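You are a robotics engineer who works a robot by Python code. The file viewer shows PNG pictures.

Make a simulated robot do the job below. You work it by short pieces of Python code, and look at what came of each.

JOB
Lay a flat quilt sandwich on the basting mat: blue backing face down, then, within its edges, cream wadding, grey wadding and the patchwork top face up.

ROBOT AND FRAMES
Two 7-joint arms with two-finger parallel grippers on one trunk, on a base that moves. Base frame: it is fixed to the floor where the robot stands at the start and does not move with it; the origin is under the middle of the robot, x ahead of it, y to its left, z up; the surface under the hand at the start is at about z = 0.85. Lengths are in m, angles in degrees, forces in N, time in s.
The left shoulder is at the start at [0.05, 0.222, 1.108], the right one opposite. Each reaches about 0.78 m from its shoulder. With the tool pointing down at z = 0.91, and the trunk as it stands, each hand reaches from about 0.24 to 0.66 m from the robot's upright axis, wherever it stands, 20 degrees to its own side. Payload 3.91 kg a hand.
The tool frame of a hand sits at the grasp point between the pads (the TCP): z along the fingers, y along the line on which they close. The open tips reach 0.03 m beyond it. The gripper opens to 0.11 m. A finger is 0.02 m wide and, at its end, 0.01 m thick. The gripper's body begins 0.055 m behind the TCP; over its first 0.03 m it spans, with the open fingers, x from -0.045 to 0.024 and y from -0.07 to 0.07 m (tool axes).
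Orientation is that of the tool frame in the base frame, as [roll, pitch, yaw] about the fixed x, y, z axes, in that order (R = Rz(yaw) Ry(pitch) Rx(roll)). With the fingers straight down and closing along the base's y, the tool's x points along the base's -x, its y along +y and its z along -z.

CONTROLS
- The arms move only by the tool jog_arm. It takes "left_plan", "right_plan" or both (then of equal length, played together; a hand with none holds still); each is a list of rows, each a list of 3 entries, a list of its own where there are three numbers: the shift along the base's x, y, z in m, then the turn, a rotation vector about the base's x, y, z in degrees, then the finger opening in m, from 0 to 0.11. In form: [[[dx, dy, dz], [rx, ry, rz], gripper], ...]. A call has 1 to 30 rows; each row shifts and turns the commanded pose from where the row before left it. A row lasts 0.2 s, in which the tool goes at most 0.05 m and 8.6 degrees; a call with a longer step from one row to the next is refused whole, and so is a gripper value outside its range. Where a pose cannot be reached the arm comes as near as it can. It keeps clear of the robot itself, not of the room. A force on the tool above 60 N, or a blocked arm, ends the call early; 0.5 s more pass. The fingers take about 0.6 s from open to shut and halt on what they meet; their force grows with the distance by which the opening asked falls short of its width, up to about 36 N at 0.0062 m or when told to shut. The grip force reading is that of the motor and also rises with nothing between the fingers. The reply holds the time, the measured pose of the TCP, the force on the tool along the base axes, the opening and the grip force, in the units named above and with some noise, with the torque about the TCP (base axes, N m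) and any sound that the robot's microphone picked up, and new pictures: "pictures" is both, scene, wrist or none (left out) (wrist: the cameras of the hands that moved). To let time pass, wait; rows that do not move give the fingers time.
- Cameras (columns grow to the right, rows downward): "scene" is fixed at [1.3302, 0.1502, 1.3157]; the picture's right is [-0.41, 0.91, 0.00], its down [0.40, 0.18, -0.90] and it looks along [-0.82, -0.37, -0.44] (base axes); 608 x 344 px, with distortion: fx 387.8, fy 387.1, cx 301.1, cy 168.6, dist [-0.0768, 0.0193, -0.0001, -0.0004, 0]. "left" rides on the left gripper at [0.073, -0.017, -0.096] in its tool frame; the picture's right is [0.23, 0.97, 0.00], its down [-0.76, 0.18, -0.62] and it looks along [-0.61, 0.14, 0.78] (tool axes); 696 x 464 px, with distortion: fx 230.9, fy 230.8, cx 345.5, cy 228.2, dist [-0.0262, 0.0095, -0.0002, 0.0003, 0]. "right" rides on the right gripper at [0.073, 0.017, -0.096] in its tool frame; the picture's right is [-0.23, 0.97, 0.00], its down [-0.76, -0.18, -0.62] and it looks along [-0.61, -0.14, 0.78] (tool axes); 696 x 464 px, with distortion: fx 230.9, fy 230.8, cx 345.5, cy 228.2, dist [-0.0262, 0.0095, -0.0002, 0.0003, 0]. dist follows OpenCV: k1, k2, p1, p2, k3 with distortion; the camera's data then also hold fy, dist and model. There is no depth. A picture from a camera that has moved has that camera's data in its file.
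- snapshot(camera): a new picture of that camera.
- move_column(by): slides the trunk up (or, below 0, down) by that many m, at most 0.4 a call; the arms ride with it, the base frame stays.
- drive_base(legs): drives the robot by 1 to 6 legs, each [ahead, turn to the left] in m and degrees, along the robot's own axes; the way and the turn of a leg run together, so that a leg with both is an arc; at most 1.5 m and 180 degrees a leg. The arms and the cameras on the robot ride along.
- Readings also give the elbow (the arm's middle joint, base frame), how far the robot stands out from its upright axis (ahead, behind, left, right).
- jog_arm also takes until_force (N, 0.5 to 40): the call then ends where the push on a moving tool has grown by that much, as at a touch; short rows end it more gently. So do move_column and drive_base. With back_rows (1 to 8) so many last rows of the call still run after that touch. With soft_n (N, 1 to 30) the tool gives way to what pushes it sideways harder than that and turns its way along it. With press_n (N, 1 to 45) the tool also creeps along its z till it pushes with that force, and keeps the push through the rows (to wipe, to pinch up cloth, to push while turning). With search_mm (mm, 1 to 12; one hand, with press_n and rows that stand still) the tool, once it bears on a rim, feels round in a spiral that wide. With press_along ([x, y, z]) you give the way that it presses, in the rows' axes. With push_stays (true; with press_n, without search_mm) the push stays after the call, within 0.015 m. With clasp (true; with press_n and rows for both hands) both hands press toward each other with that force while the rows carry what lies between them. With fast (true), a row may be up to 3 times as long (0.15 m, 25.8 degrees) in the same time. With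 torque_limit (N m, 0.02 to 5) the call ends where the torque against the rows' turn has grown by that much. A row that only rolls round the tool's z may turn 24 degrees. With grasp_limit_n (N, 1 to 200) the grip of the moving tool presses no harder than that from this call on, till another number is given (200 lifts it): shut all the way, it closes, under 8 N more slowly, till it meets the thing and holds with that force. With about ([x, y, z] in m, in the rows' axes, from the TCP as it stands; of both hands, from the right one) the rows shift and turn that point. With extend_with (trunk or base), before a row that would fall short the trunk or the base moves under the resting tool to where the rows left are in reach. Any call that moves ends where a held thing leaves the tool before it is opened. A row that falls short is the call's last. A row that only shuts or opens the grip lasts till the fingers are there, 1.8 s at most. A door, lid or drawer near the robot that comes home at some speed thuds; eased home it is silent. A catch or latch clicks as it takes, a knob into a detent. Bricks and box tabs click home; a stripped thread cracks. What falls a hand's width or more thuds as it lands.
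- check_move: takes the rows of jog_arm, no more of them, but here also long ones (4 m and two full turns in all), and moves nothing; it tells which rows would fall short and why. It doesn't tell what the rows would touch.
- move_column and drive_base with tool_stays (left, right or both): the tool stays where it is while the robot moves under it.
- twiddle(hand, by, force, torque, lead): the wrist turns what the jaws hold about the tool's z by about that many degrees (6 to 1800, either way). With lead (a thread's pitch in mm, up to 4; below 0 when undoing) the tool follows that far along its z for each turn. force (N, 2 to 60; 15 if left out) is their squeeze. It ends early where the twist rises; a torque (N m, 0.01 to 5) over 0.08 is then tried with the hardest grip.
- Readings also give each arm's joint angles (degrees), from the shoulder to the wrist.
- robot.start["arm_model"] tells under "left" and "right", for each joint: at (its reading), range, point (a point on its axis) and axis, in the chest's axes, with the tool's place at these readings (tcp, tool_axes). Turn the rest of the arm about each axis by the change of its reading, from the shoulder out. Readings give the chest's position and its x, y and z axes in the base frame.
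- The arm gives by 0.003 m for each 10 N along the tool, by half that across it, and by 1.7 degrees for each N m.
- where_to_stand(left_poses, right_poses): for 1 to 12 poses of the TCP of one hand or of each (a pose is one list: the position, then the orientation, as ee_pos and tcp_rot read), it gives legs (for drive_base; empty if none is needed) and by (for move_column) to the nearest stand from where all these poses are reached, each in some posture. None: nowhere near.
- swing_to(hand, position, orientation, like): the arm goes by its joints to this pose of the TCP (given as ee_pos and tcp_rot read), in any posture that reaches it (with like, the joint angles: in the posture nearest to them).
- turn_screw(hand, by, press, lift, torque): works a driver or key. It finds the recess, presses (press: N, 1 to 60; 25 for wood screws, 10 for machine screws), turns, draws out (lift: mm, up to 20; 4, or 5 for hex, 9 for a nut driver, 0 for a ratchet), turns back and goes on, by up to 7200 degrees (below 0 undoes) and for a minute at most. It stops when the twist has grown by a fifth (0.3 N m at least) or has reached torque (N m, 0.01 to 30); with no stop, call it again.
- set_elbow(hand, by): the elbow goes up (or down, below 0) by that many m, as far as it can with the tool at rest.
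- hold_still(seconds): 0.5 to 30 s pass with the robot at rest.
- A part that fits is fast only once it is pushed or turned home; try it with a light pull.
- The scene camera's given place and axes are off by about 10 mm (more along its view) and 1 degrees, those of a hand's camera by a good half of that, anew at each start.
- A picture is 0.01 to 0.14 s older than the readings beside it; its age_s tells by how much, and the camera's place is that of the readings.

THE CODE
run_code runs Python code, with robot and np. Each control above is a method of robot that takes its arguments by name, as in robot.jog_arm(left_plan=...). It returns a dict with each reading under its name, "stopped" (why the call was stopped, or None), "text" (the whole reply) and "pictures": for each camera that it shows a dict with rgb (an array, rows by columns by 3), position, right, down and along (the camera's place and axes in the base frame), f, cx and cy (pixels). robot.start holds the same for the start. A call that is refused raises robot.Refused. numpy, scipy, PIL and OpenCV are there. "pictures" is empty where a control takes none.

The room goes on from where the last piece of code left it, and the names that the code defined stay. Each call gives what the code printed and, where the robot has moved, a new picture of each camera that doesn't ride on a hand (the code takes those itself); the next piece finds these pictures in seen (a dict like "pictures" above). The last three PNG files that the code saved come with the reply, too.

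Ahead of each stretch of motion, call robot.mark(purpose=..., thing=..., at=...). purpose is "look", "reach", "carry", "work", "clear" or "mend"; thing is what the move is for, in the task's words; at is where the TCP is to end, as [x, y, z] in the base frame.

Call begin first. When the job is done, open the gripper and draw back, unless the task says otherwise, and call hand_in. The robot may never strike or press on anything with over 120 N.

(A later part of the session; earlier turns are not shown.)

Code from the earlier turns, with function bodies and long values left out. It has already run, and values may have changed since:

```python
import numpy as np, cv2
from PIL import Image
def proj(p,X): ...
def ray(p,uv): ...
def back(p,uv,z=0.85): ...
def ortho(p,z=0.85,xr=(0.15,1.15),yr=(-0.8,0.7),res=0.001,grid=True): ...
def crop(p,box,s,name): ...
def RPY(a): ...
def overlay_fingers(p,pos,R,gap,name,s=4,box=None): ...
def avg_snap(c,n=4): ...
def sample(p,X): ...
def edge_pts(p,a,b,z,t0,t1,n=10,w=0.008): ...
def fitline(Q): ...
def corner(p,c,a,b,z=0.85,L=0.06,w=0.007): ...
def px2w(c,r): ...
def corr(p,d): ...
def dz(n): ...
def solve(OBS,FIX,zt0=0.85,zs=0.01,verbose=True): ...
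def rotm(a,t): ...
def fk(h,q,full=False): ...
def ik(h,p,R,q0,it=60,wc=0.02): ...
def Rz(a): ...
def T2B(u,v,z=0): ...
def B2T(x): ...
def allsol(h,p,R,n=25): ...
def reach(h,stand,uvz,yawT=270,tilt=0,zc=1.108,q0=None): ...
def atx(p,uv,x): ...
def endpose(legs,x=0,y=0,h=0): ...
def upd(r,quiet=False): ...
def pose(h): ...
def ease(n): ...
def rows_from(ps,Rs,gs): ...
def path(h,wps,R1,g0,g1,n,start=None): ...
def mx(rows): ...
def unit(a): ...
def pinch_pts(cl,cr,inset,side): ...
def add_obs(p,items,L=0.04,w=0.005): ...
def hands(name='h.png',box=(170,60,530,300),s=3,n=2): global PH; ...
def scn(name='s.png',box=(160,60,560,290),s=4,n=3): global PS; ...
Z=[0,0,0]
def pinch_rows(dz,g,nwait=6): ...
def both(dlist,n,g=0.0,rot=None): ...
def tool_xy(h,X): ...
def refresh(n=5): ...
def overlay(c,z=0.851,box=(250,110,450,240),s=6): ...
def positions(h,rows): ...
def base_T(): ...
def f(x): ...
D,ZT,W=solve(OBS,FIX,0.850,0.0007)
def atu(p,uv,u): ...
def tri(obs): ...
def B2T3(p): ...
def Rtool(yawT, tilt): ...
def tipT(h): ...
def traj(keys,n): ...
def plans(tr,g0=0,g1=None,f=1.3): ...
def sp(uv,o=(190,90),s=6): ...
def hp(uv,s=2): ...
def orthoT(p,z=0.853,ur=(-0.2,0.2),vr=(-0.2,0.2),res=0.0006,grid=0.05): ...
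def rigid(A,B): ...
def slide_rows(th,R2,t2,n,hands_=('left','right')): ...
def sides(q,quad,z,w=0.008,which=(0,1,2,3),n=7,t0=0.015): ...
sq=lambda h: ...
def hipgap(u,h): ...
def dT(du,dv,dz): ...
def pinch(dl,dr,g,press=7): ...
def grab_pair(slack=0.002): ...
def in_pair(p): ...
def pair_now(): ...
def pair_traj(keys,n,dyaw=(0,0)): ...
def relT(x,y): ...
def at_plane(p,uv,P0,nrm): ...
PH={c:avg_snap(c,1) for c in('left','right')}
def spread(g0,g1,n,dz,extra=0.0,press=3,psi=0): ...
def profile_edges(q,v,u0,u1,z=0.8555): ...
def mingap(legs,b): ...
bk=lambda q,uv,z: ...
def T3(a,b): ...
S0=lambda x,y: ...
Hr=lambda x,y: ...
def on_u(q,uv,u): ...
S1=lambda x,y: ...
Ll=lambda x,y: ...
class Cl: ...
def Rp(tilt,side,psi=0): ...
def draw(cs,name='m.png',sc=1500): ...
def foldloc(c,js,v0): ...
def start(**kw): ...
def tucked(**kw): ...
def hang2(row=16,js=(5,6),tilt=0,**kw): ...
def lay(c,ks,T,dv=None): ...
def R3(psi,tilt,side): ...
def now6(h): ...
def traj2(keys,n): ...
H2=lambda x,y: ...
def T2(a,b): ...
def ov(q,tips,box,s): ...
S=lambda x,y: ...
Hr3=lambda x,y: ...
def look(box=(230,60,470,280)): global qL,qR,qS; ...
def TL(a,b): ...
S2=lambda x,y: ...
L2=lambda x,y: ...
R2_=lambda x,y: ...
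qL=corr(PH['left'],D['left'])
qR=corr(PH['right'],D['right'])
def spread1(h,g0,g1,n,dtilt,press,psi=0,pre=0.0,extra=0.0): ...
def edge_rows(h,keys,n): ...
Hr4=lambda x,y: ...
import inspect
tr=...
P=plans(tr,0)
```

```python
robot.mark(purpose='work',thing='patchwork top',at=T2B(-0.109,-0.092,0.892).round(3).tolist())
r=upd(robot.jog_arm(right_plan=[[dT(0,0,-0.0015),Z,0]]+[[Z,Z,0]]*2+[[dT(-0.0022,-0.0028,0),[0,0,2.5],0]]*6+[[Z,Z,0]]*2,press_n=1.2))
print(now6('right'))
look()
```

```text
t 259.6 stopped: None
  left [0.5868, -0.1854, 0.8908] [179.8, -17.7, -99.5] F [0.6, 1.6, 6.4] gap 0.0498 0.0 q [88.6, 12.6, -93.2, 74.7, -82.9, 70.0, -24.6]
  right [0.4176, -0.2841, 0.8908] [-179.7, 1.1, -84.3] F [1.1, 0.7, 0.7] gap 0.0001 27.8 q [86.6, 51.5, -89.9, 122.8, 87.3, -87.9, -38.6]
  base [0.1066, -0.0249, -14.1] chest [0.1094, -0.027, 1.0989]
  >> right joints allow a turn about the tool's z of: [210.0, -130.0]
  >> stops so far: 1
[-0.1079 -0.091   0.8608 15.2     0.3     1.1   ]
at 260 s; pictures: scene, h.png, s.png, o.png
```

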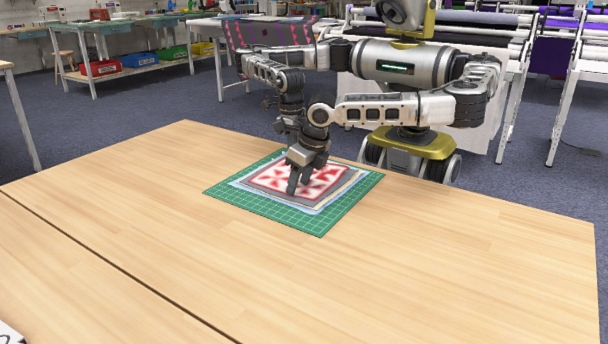

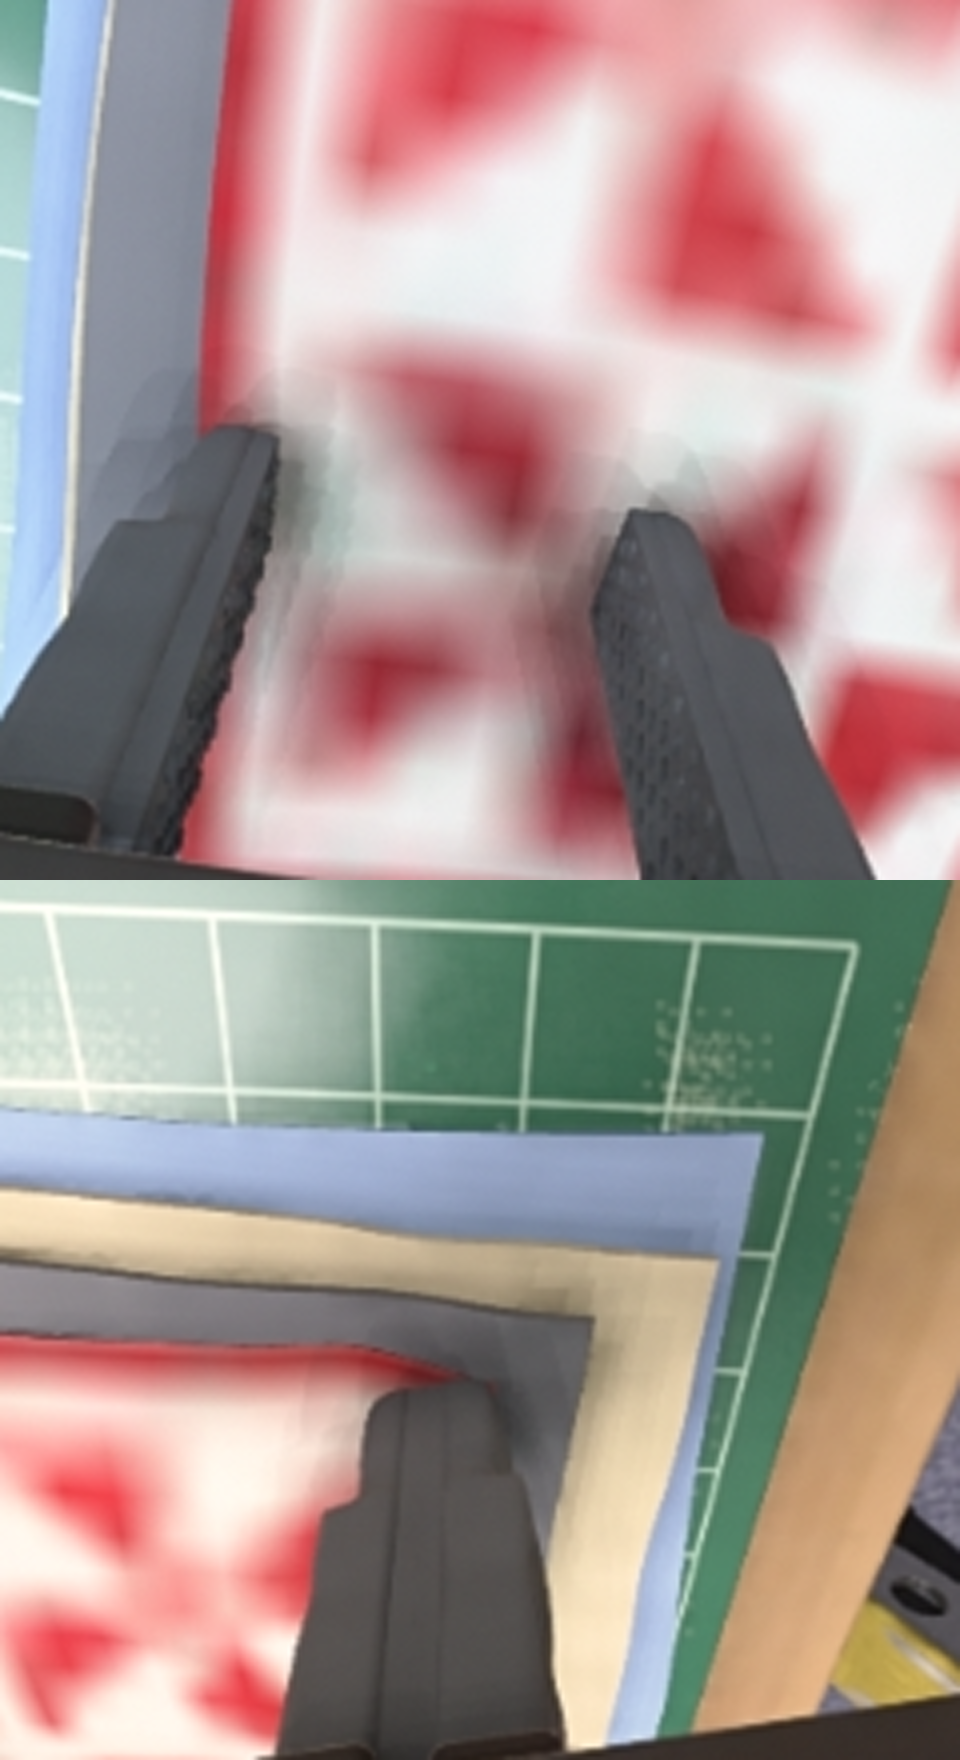

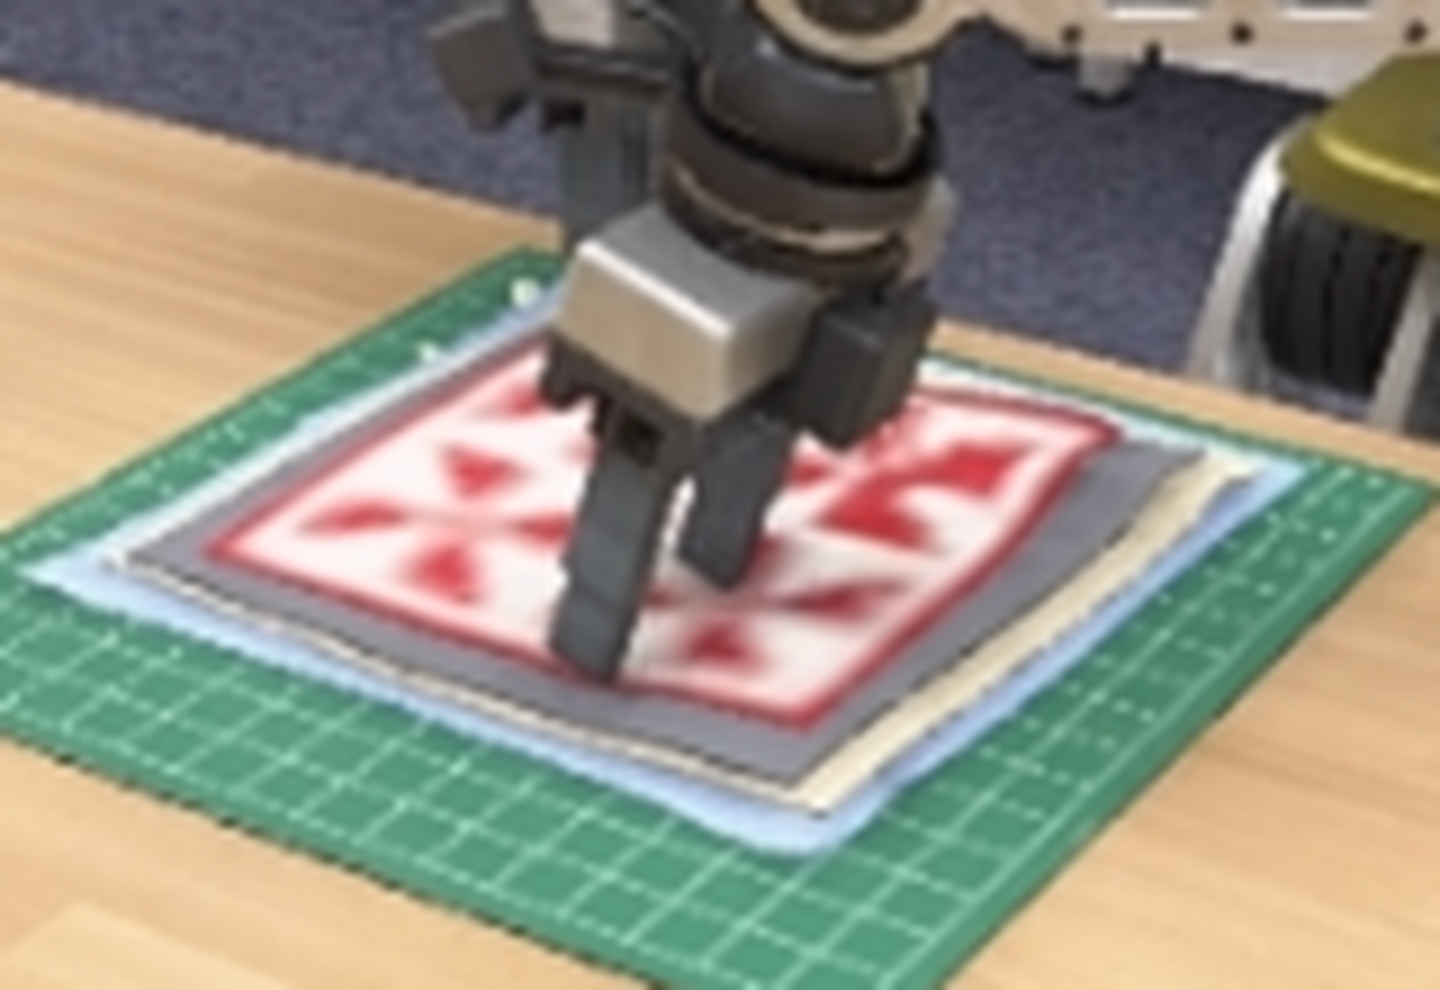

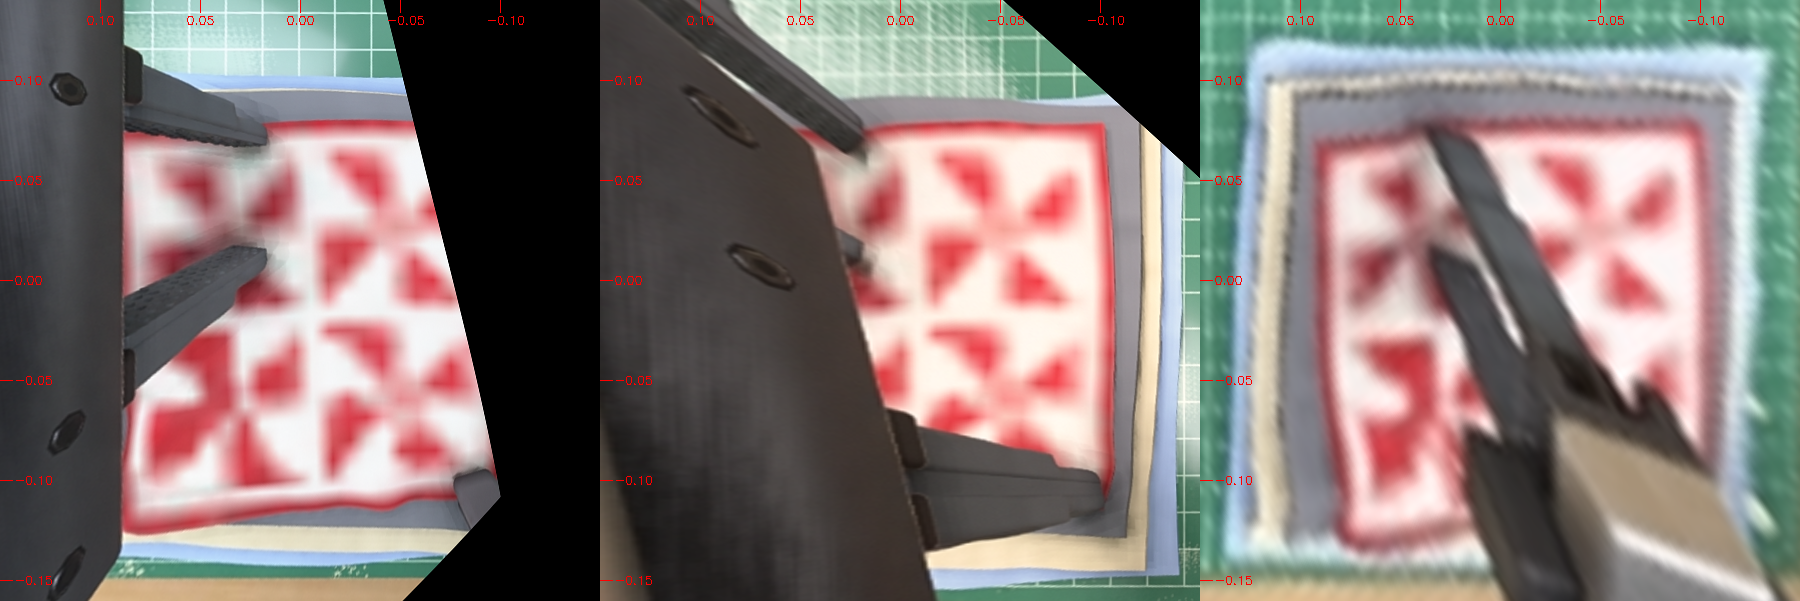

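```python
crop(PH['left'],(440,0,696,330),4,'a.png')
Image.fromarray(PH['right']['rgb']).resize((1392,928),Image.BICUBIC).save('b.png')
scn(box=(320,150,385,195),s=20)
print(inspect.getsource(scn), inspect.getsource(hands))
```

```text
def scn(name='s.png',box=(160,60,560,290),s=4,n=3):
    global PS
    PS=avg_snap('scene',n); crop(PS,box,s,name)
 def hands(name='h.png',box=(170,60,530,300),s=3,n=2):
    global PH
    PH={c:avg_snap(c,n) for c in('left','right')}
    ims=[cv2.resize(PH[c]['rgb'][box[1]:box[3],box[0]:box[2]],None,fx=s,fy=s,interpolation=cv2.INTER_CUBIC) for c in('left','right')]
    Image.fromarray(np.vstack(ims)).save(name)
at 260 s; pictures: a.png, b.png, s.png
```

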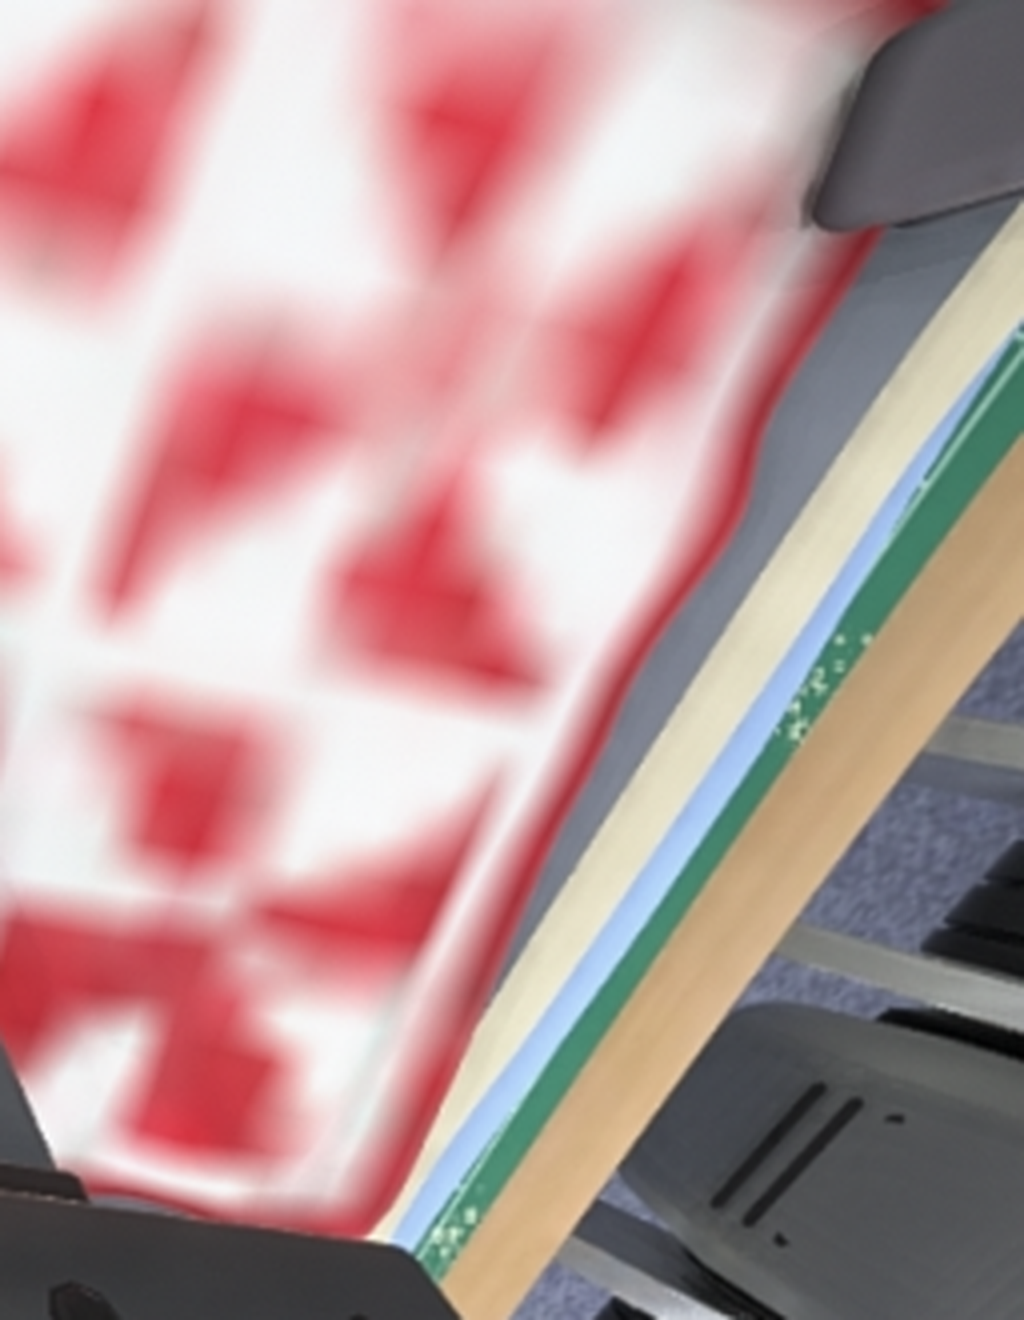

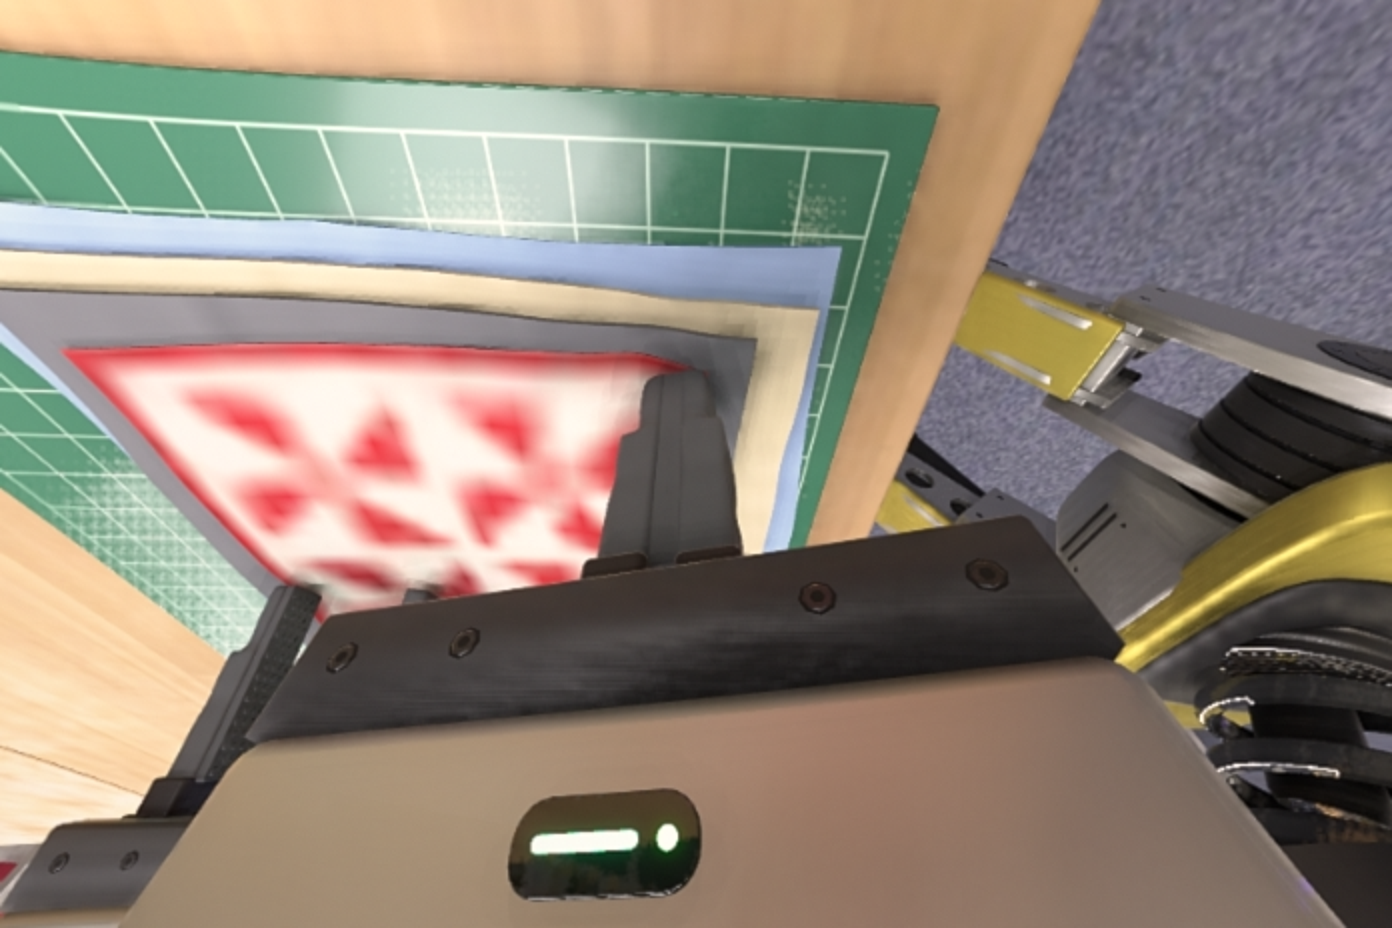

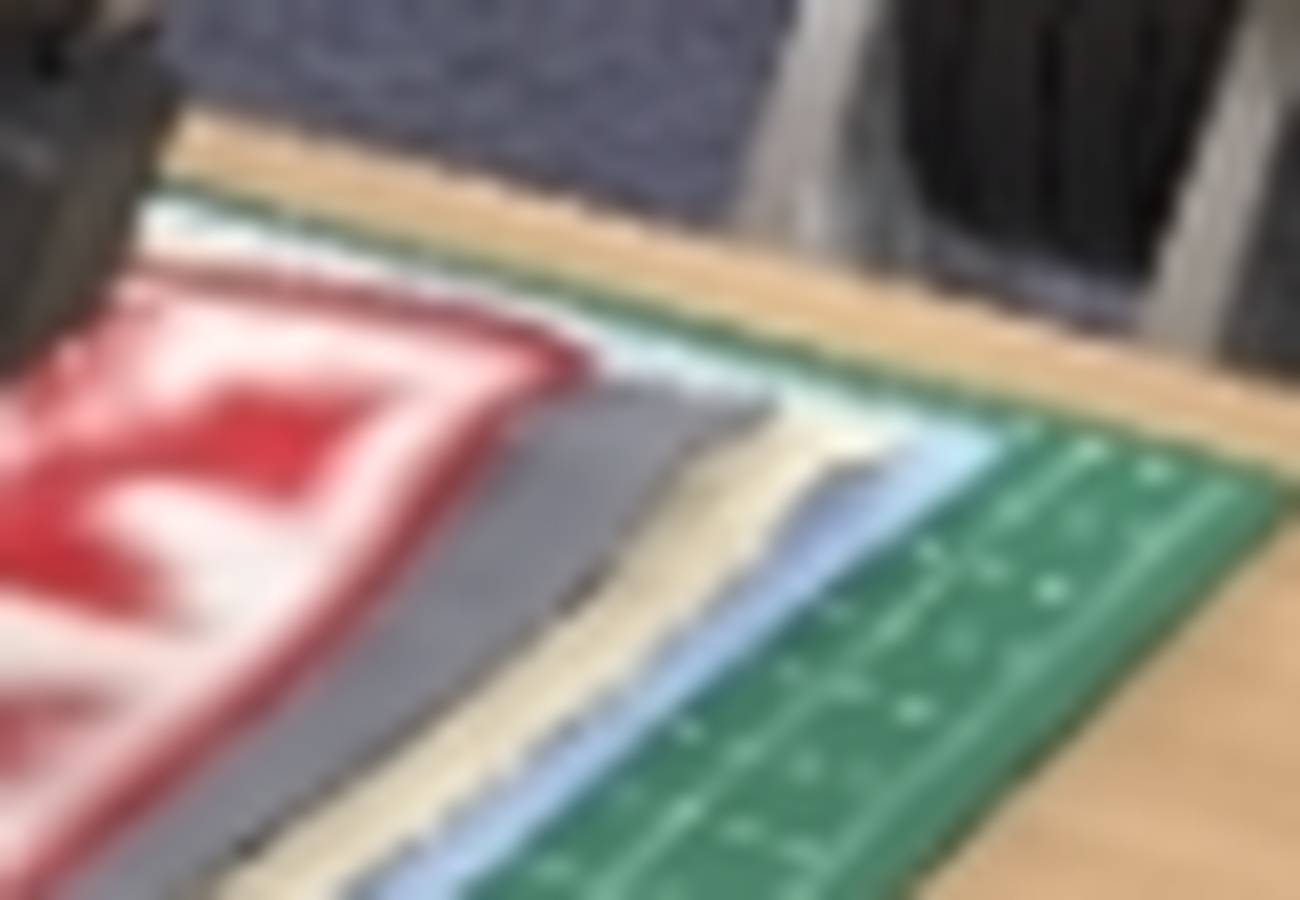

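```python
r=upd(robot.jog_arm(right_plan=[[dT(-0.0005,-0.0016,0),Z,0]]*2+[[Z,Z,0]],press_n=1.2),quiet=True)
a=now6('right'); b=now6('left'); print(a,b)
tr=traj2({'right':[(a[0],a[1],0.878,a[3],a[4],a[5]),(-0.105,-0.105,0.915,8,1,3),(-0.10,-0.115,0.935,0,1,4)],
          'left':[(b[0],b[1]+0.002,0.880,0,0,-17),(-0.03,0.06,0.91,0,0,-10),(-0.112,0.085,0.895,0,0,-2)]},12)
P=plans(tr,0.05,0.0)
P['right_plan']=[[x[0],x[1],(0 if i<3 else min(0.05,0.008*(i-2)))] for i,x in enumerate(P['right_plan'])]
P['left_plan']=[[x[0],x[1],(0.05 if i<3 else max(0,0.05-0.008*(i-2)))] for i,x in enumerate(P['left_plan'])]
c=robot.check_move(**P)['text']; print(c[:600])
print([np.round(np.linalg.norm(x[0]),3) for x in P['left_plan']])
```

```text
[-0.1116 -0.0936  0.8597 15.1     0.3     1.    ] [  0.0426   0.0246   0.8622   0.      -0.2    -17.7   ]
every row is in reach
[np.float64(0.008), np.float64(0.012), np.float64(0.014), np.float64(0.02), np.float64(0.023), np.float64(0.022), np.float64(0.018), np.float64(0.018), np.float64(0.018), np.float64(0.019), np.float64(0.015), np.float64(0.007)]
at 260 s; pictures: scene
```

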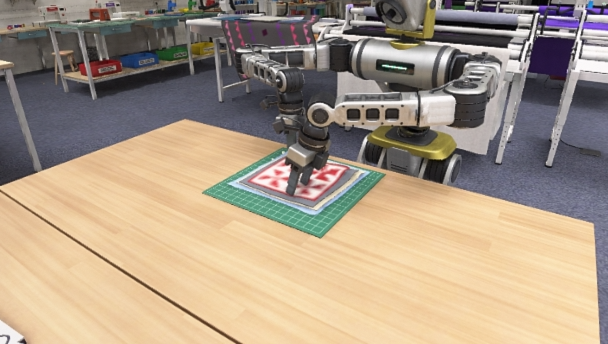

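```python
robot.mark(purpose='reach',thing='near-left corner of the quilt sandwich',at=tr['left'][0][-1].round(3).tolist())
r=upd(robot.jog_arm(**P))
print(now6('right'),now6('left'))
look(box=(150,0,560,300))
hands(box=(100,0,600,300),s=3)
```

```text
t 263.4 stopped: None
  left [0.4412, -0.1082, 0.921] [179.8, -2.2, -99.3] F [0.4, 0.3, 0.0] gap 0.0 25.3 q [98.6, 18.6, -96.3, 112.1, -83.9, 81.5, 7.7]
  right [0.4224, -0.3121, 0.9663] [-179.1, 4.1, -99.5] F [-0.2, -0.3, 0.2] gap 0.0501 0.1 q [93.4, 56.6, -82.3, 120.3, 98.3, -94.1, -30.5]
  base [0.1066, -0.0249, -14.1] chest [0.1098, -0.0273, 1.0989]
  >> left joints allow a turn about the tool's z of: [180.0, -210.0]
  >> right joints allow a turn about the tool's z of: [200.0, -140.0]
  >> stops so far: 1
[-0.0981 -0.1163  0.9364  0.      0.9     4.1   ] [-0.1138  0.0846  0.891   0.2    -0.2    -2.2   ]
at 263 s; pictures: scene, s.png, o.png, h.png
```

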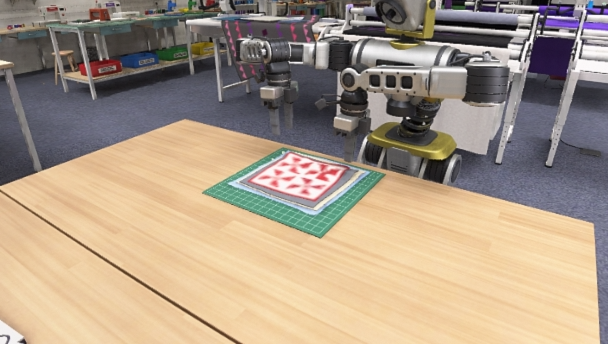

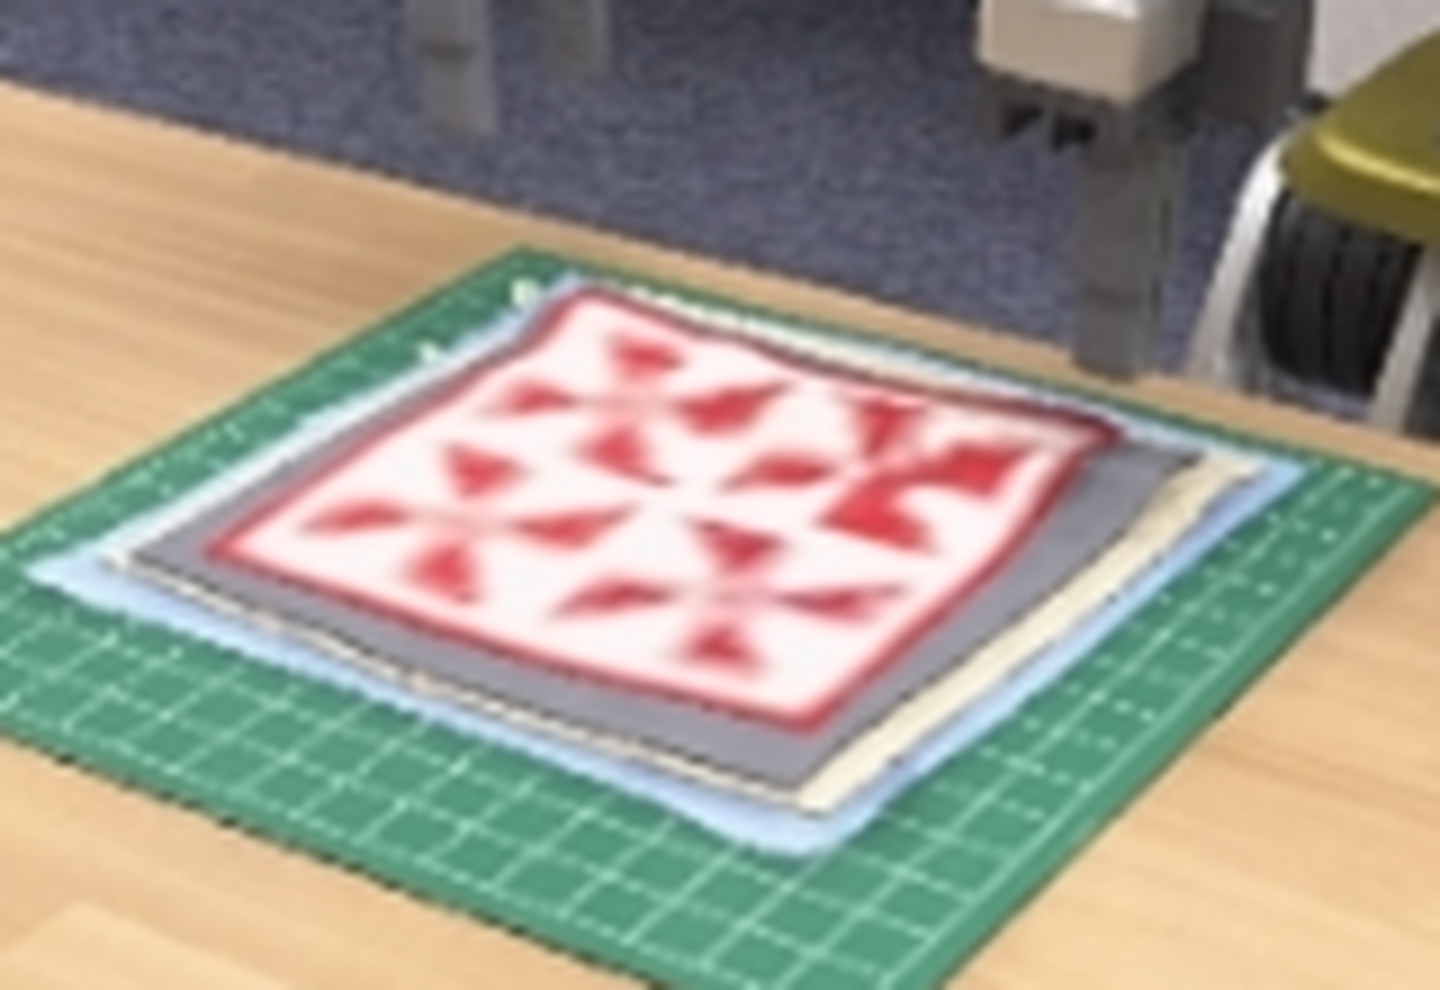

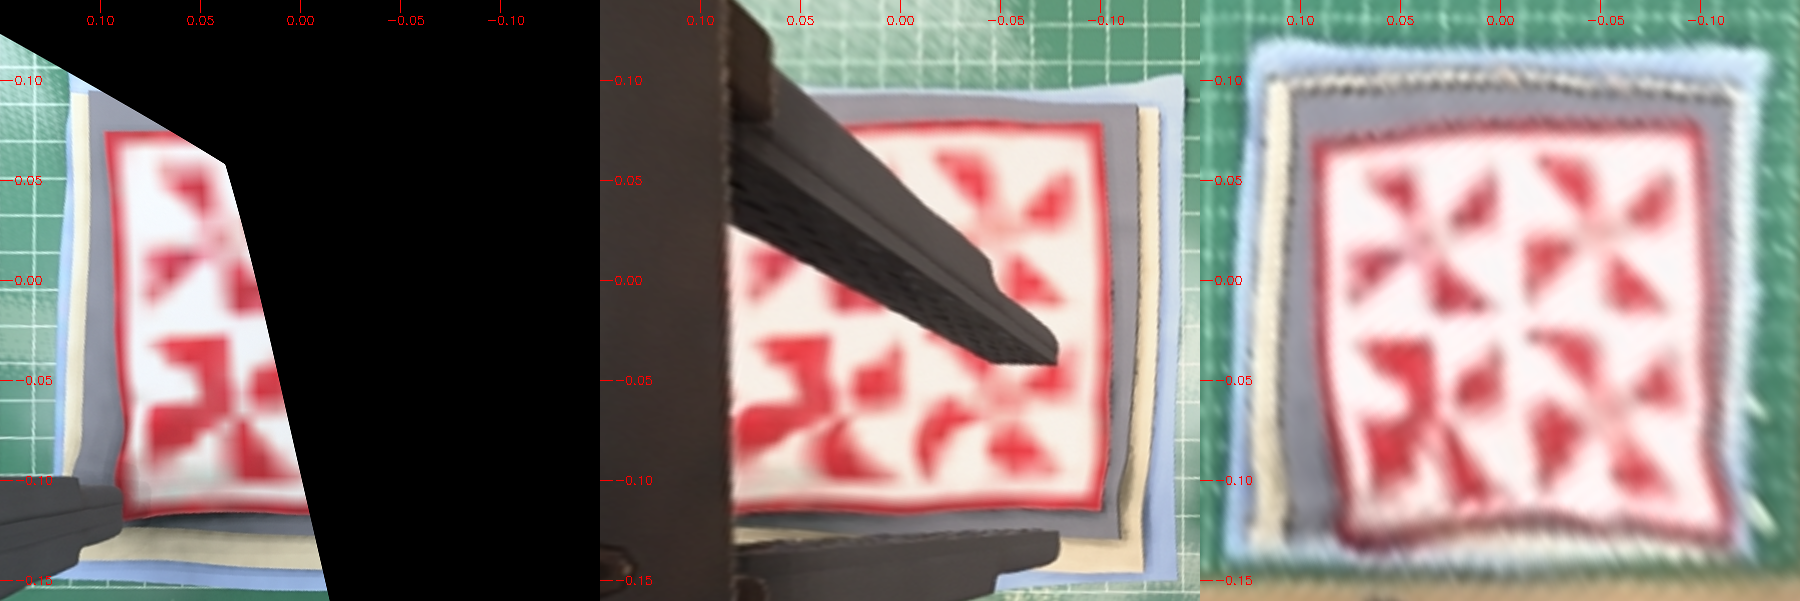

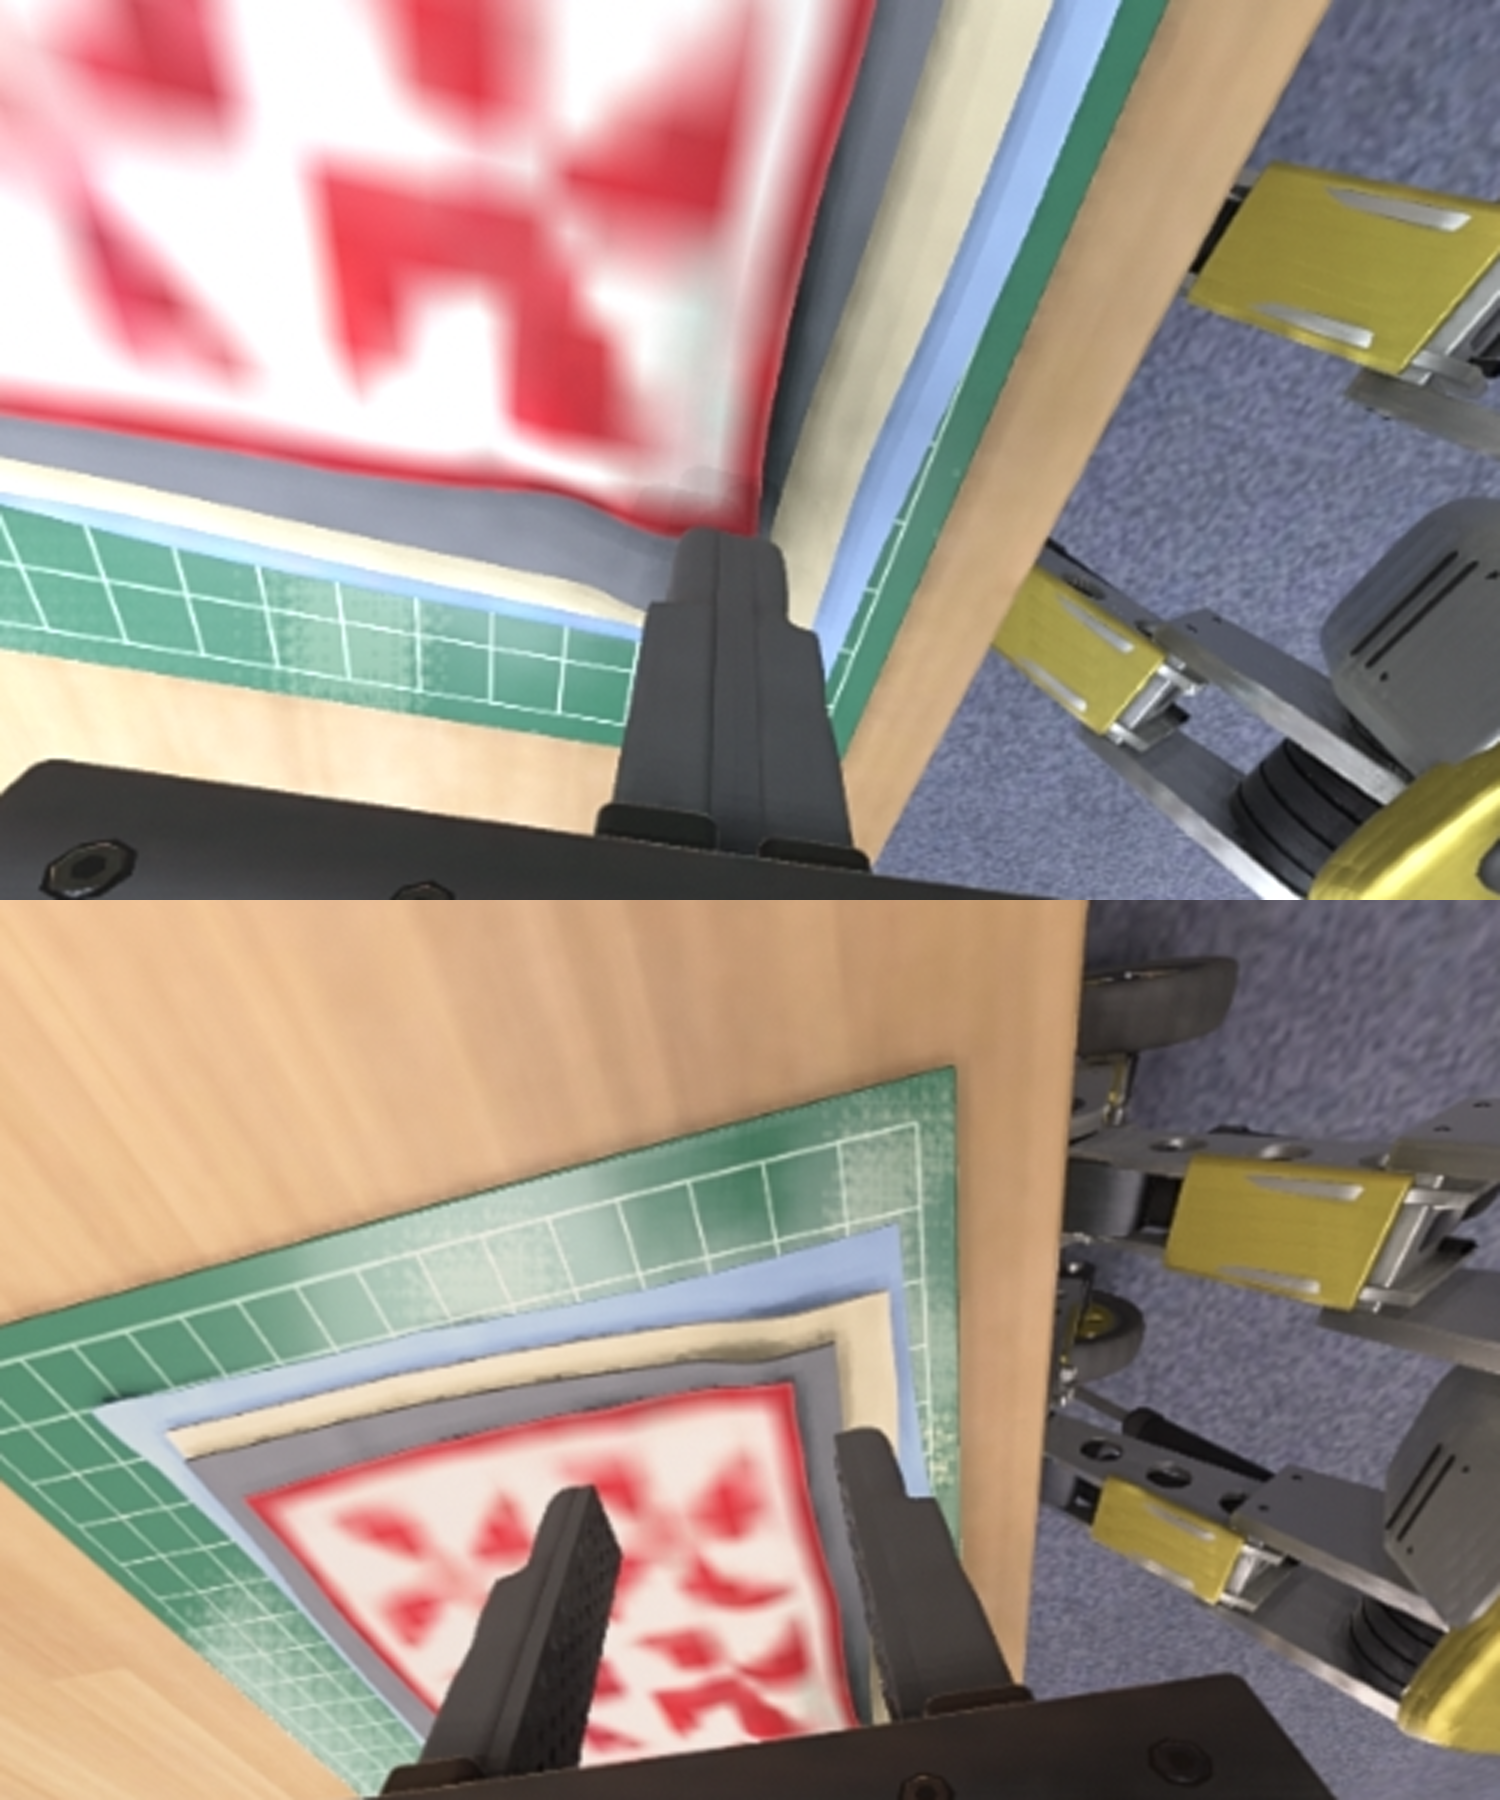

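```python
look(box=(150,0,560,300))
PS=avg_snap('scene',12); qS=corr(PS,D['scene'])
crop(PS,(265,140,325,180),24,'s.png')
crop(PH['right'],(290,80,440,200),10,'b.png')
crop(PS,(320,150,385,195),22,'a.png')
```

```text
at 263 s; pictures: s.png, b.png, a.png
```

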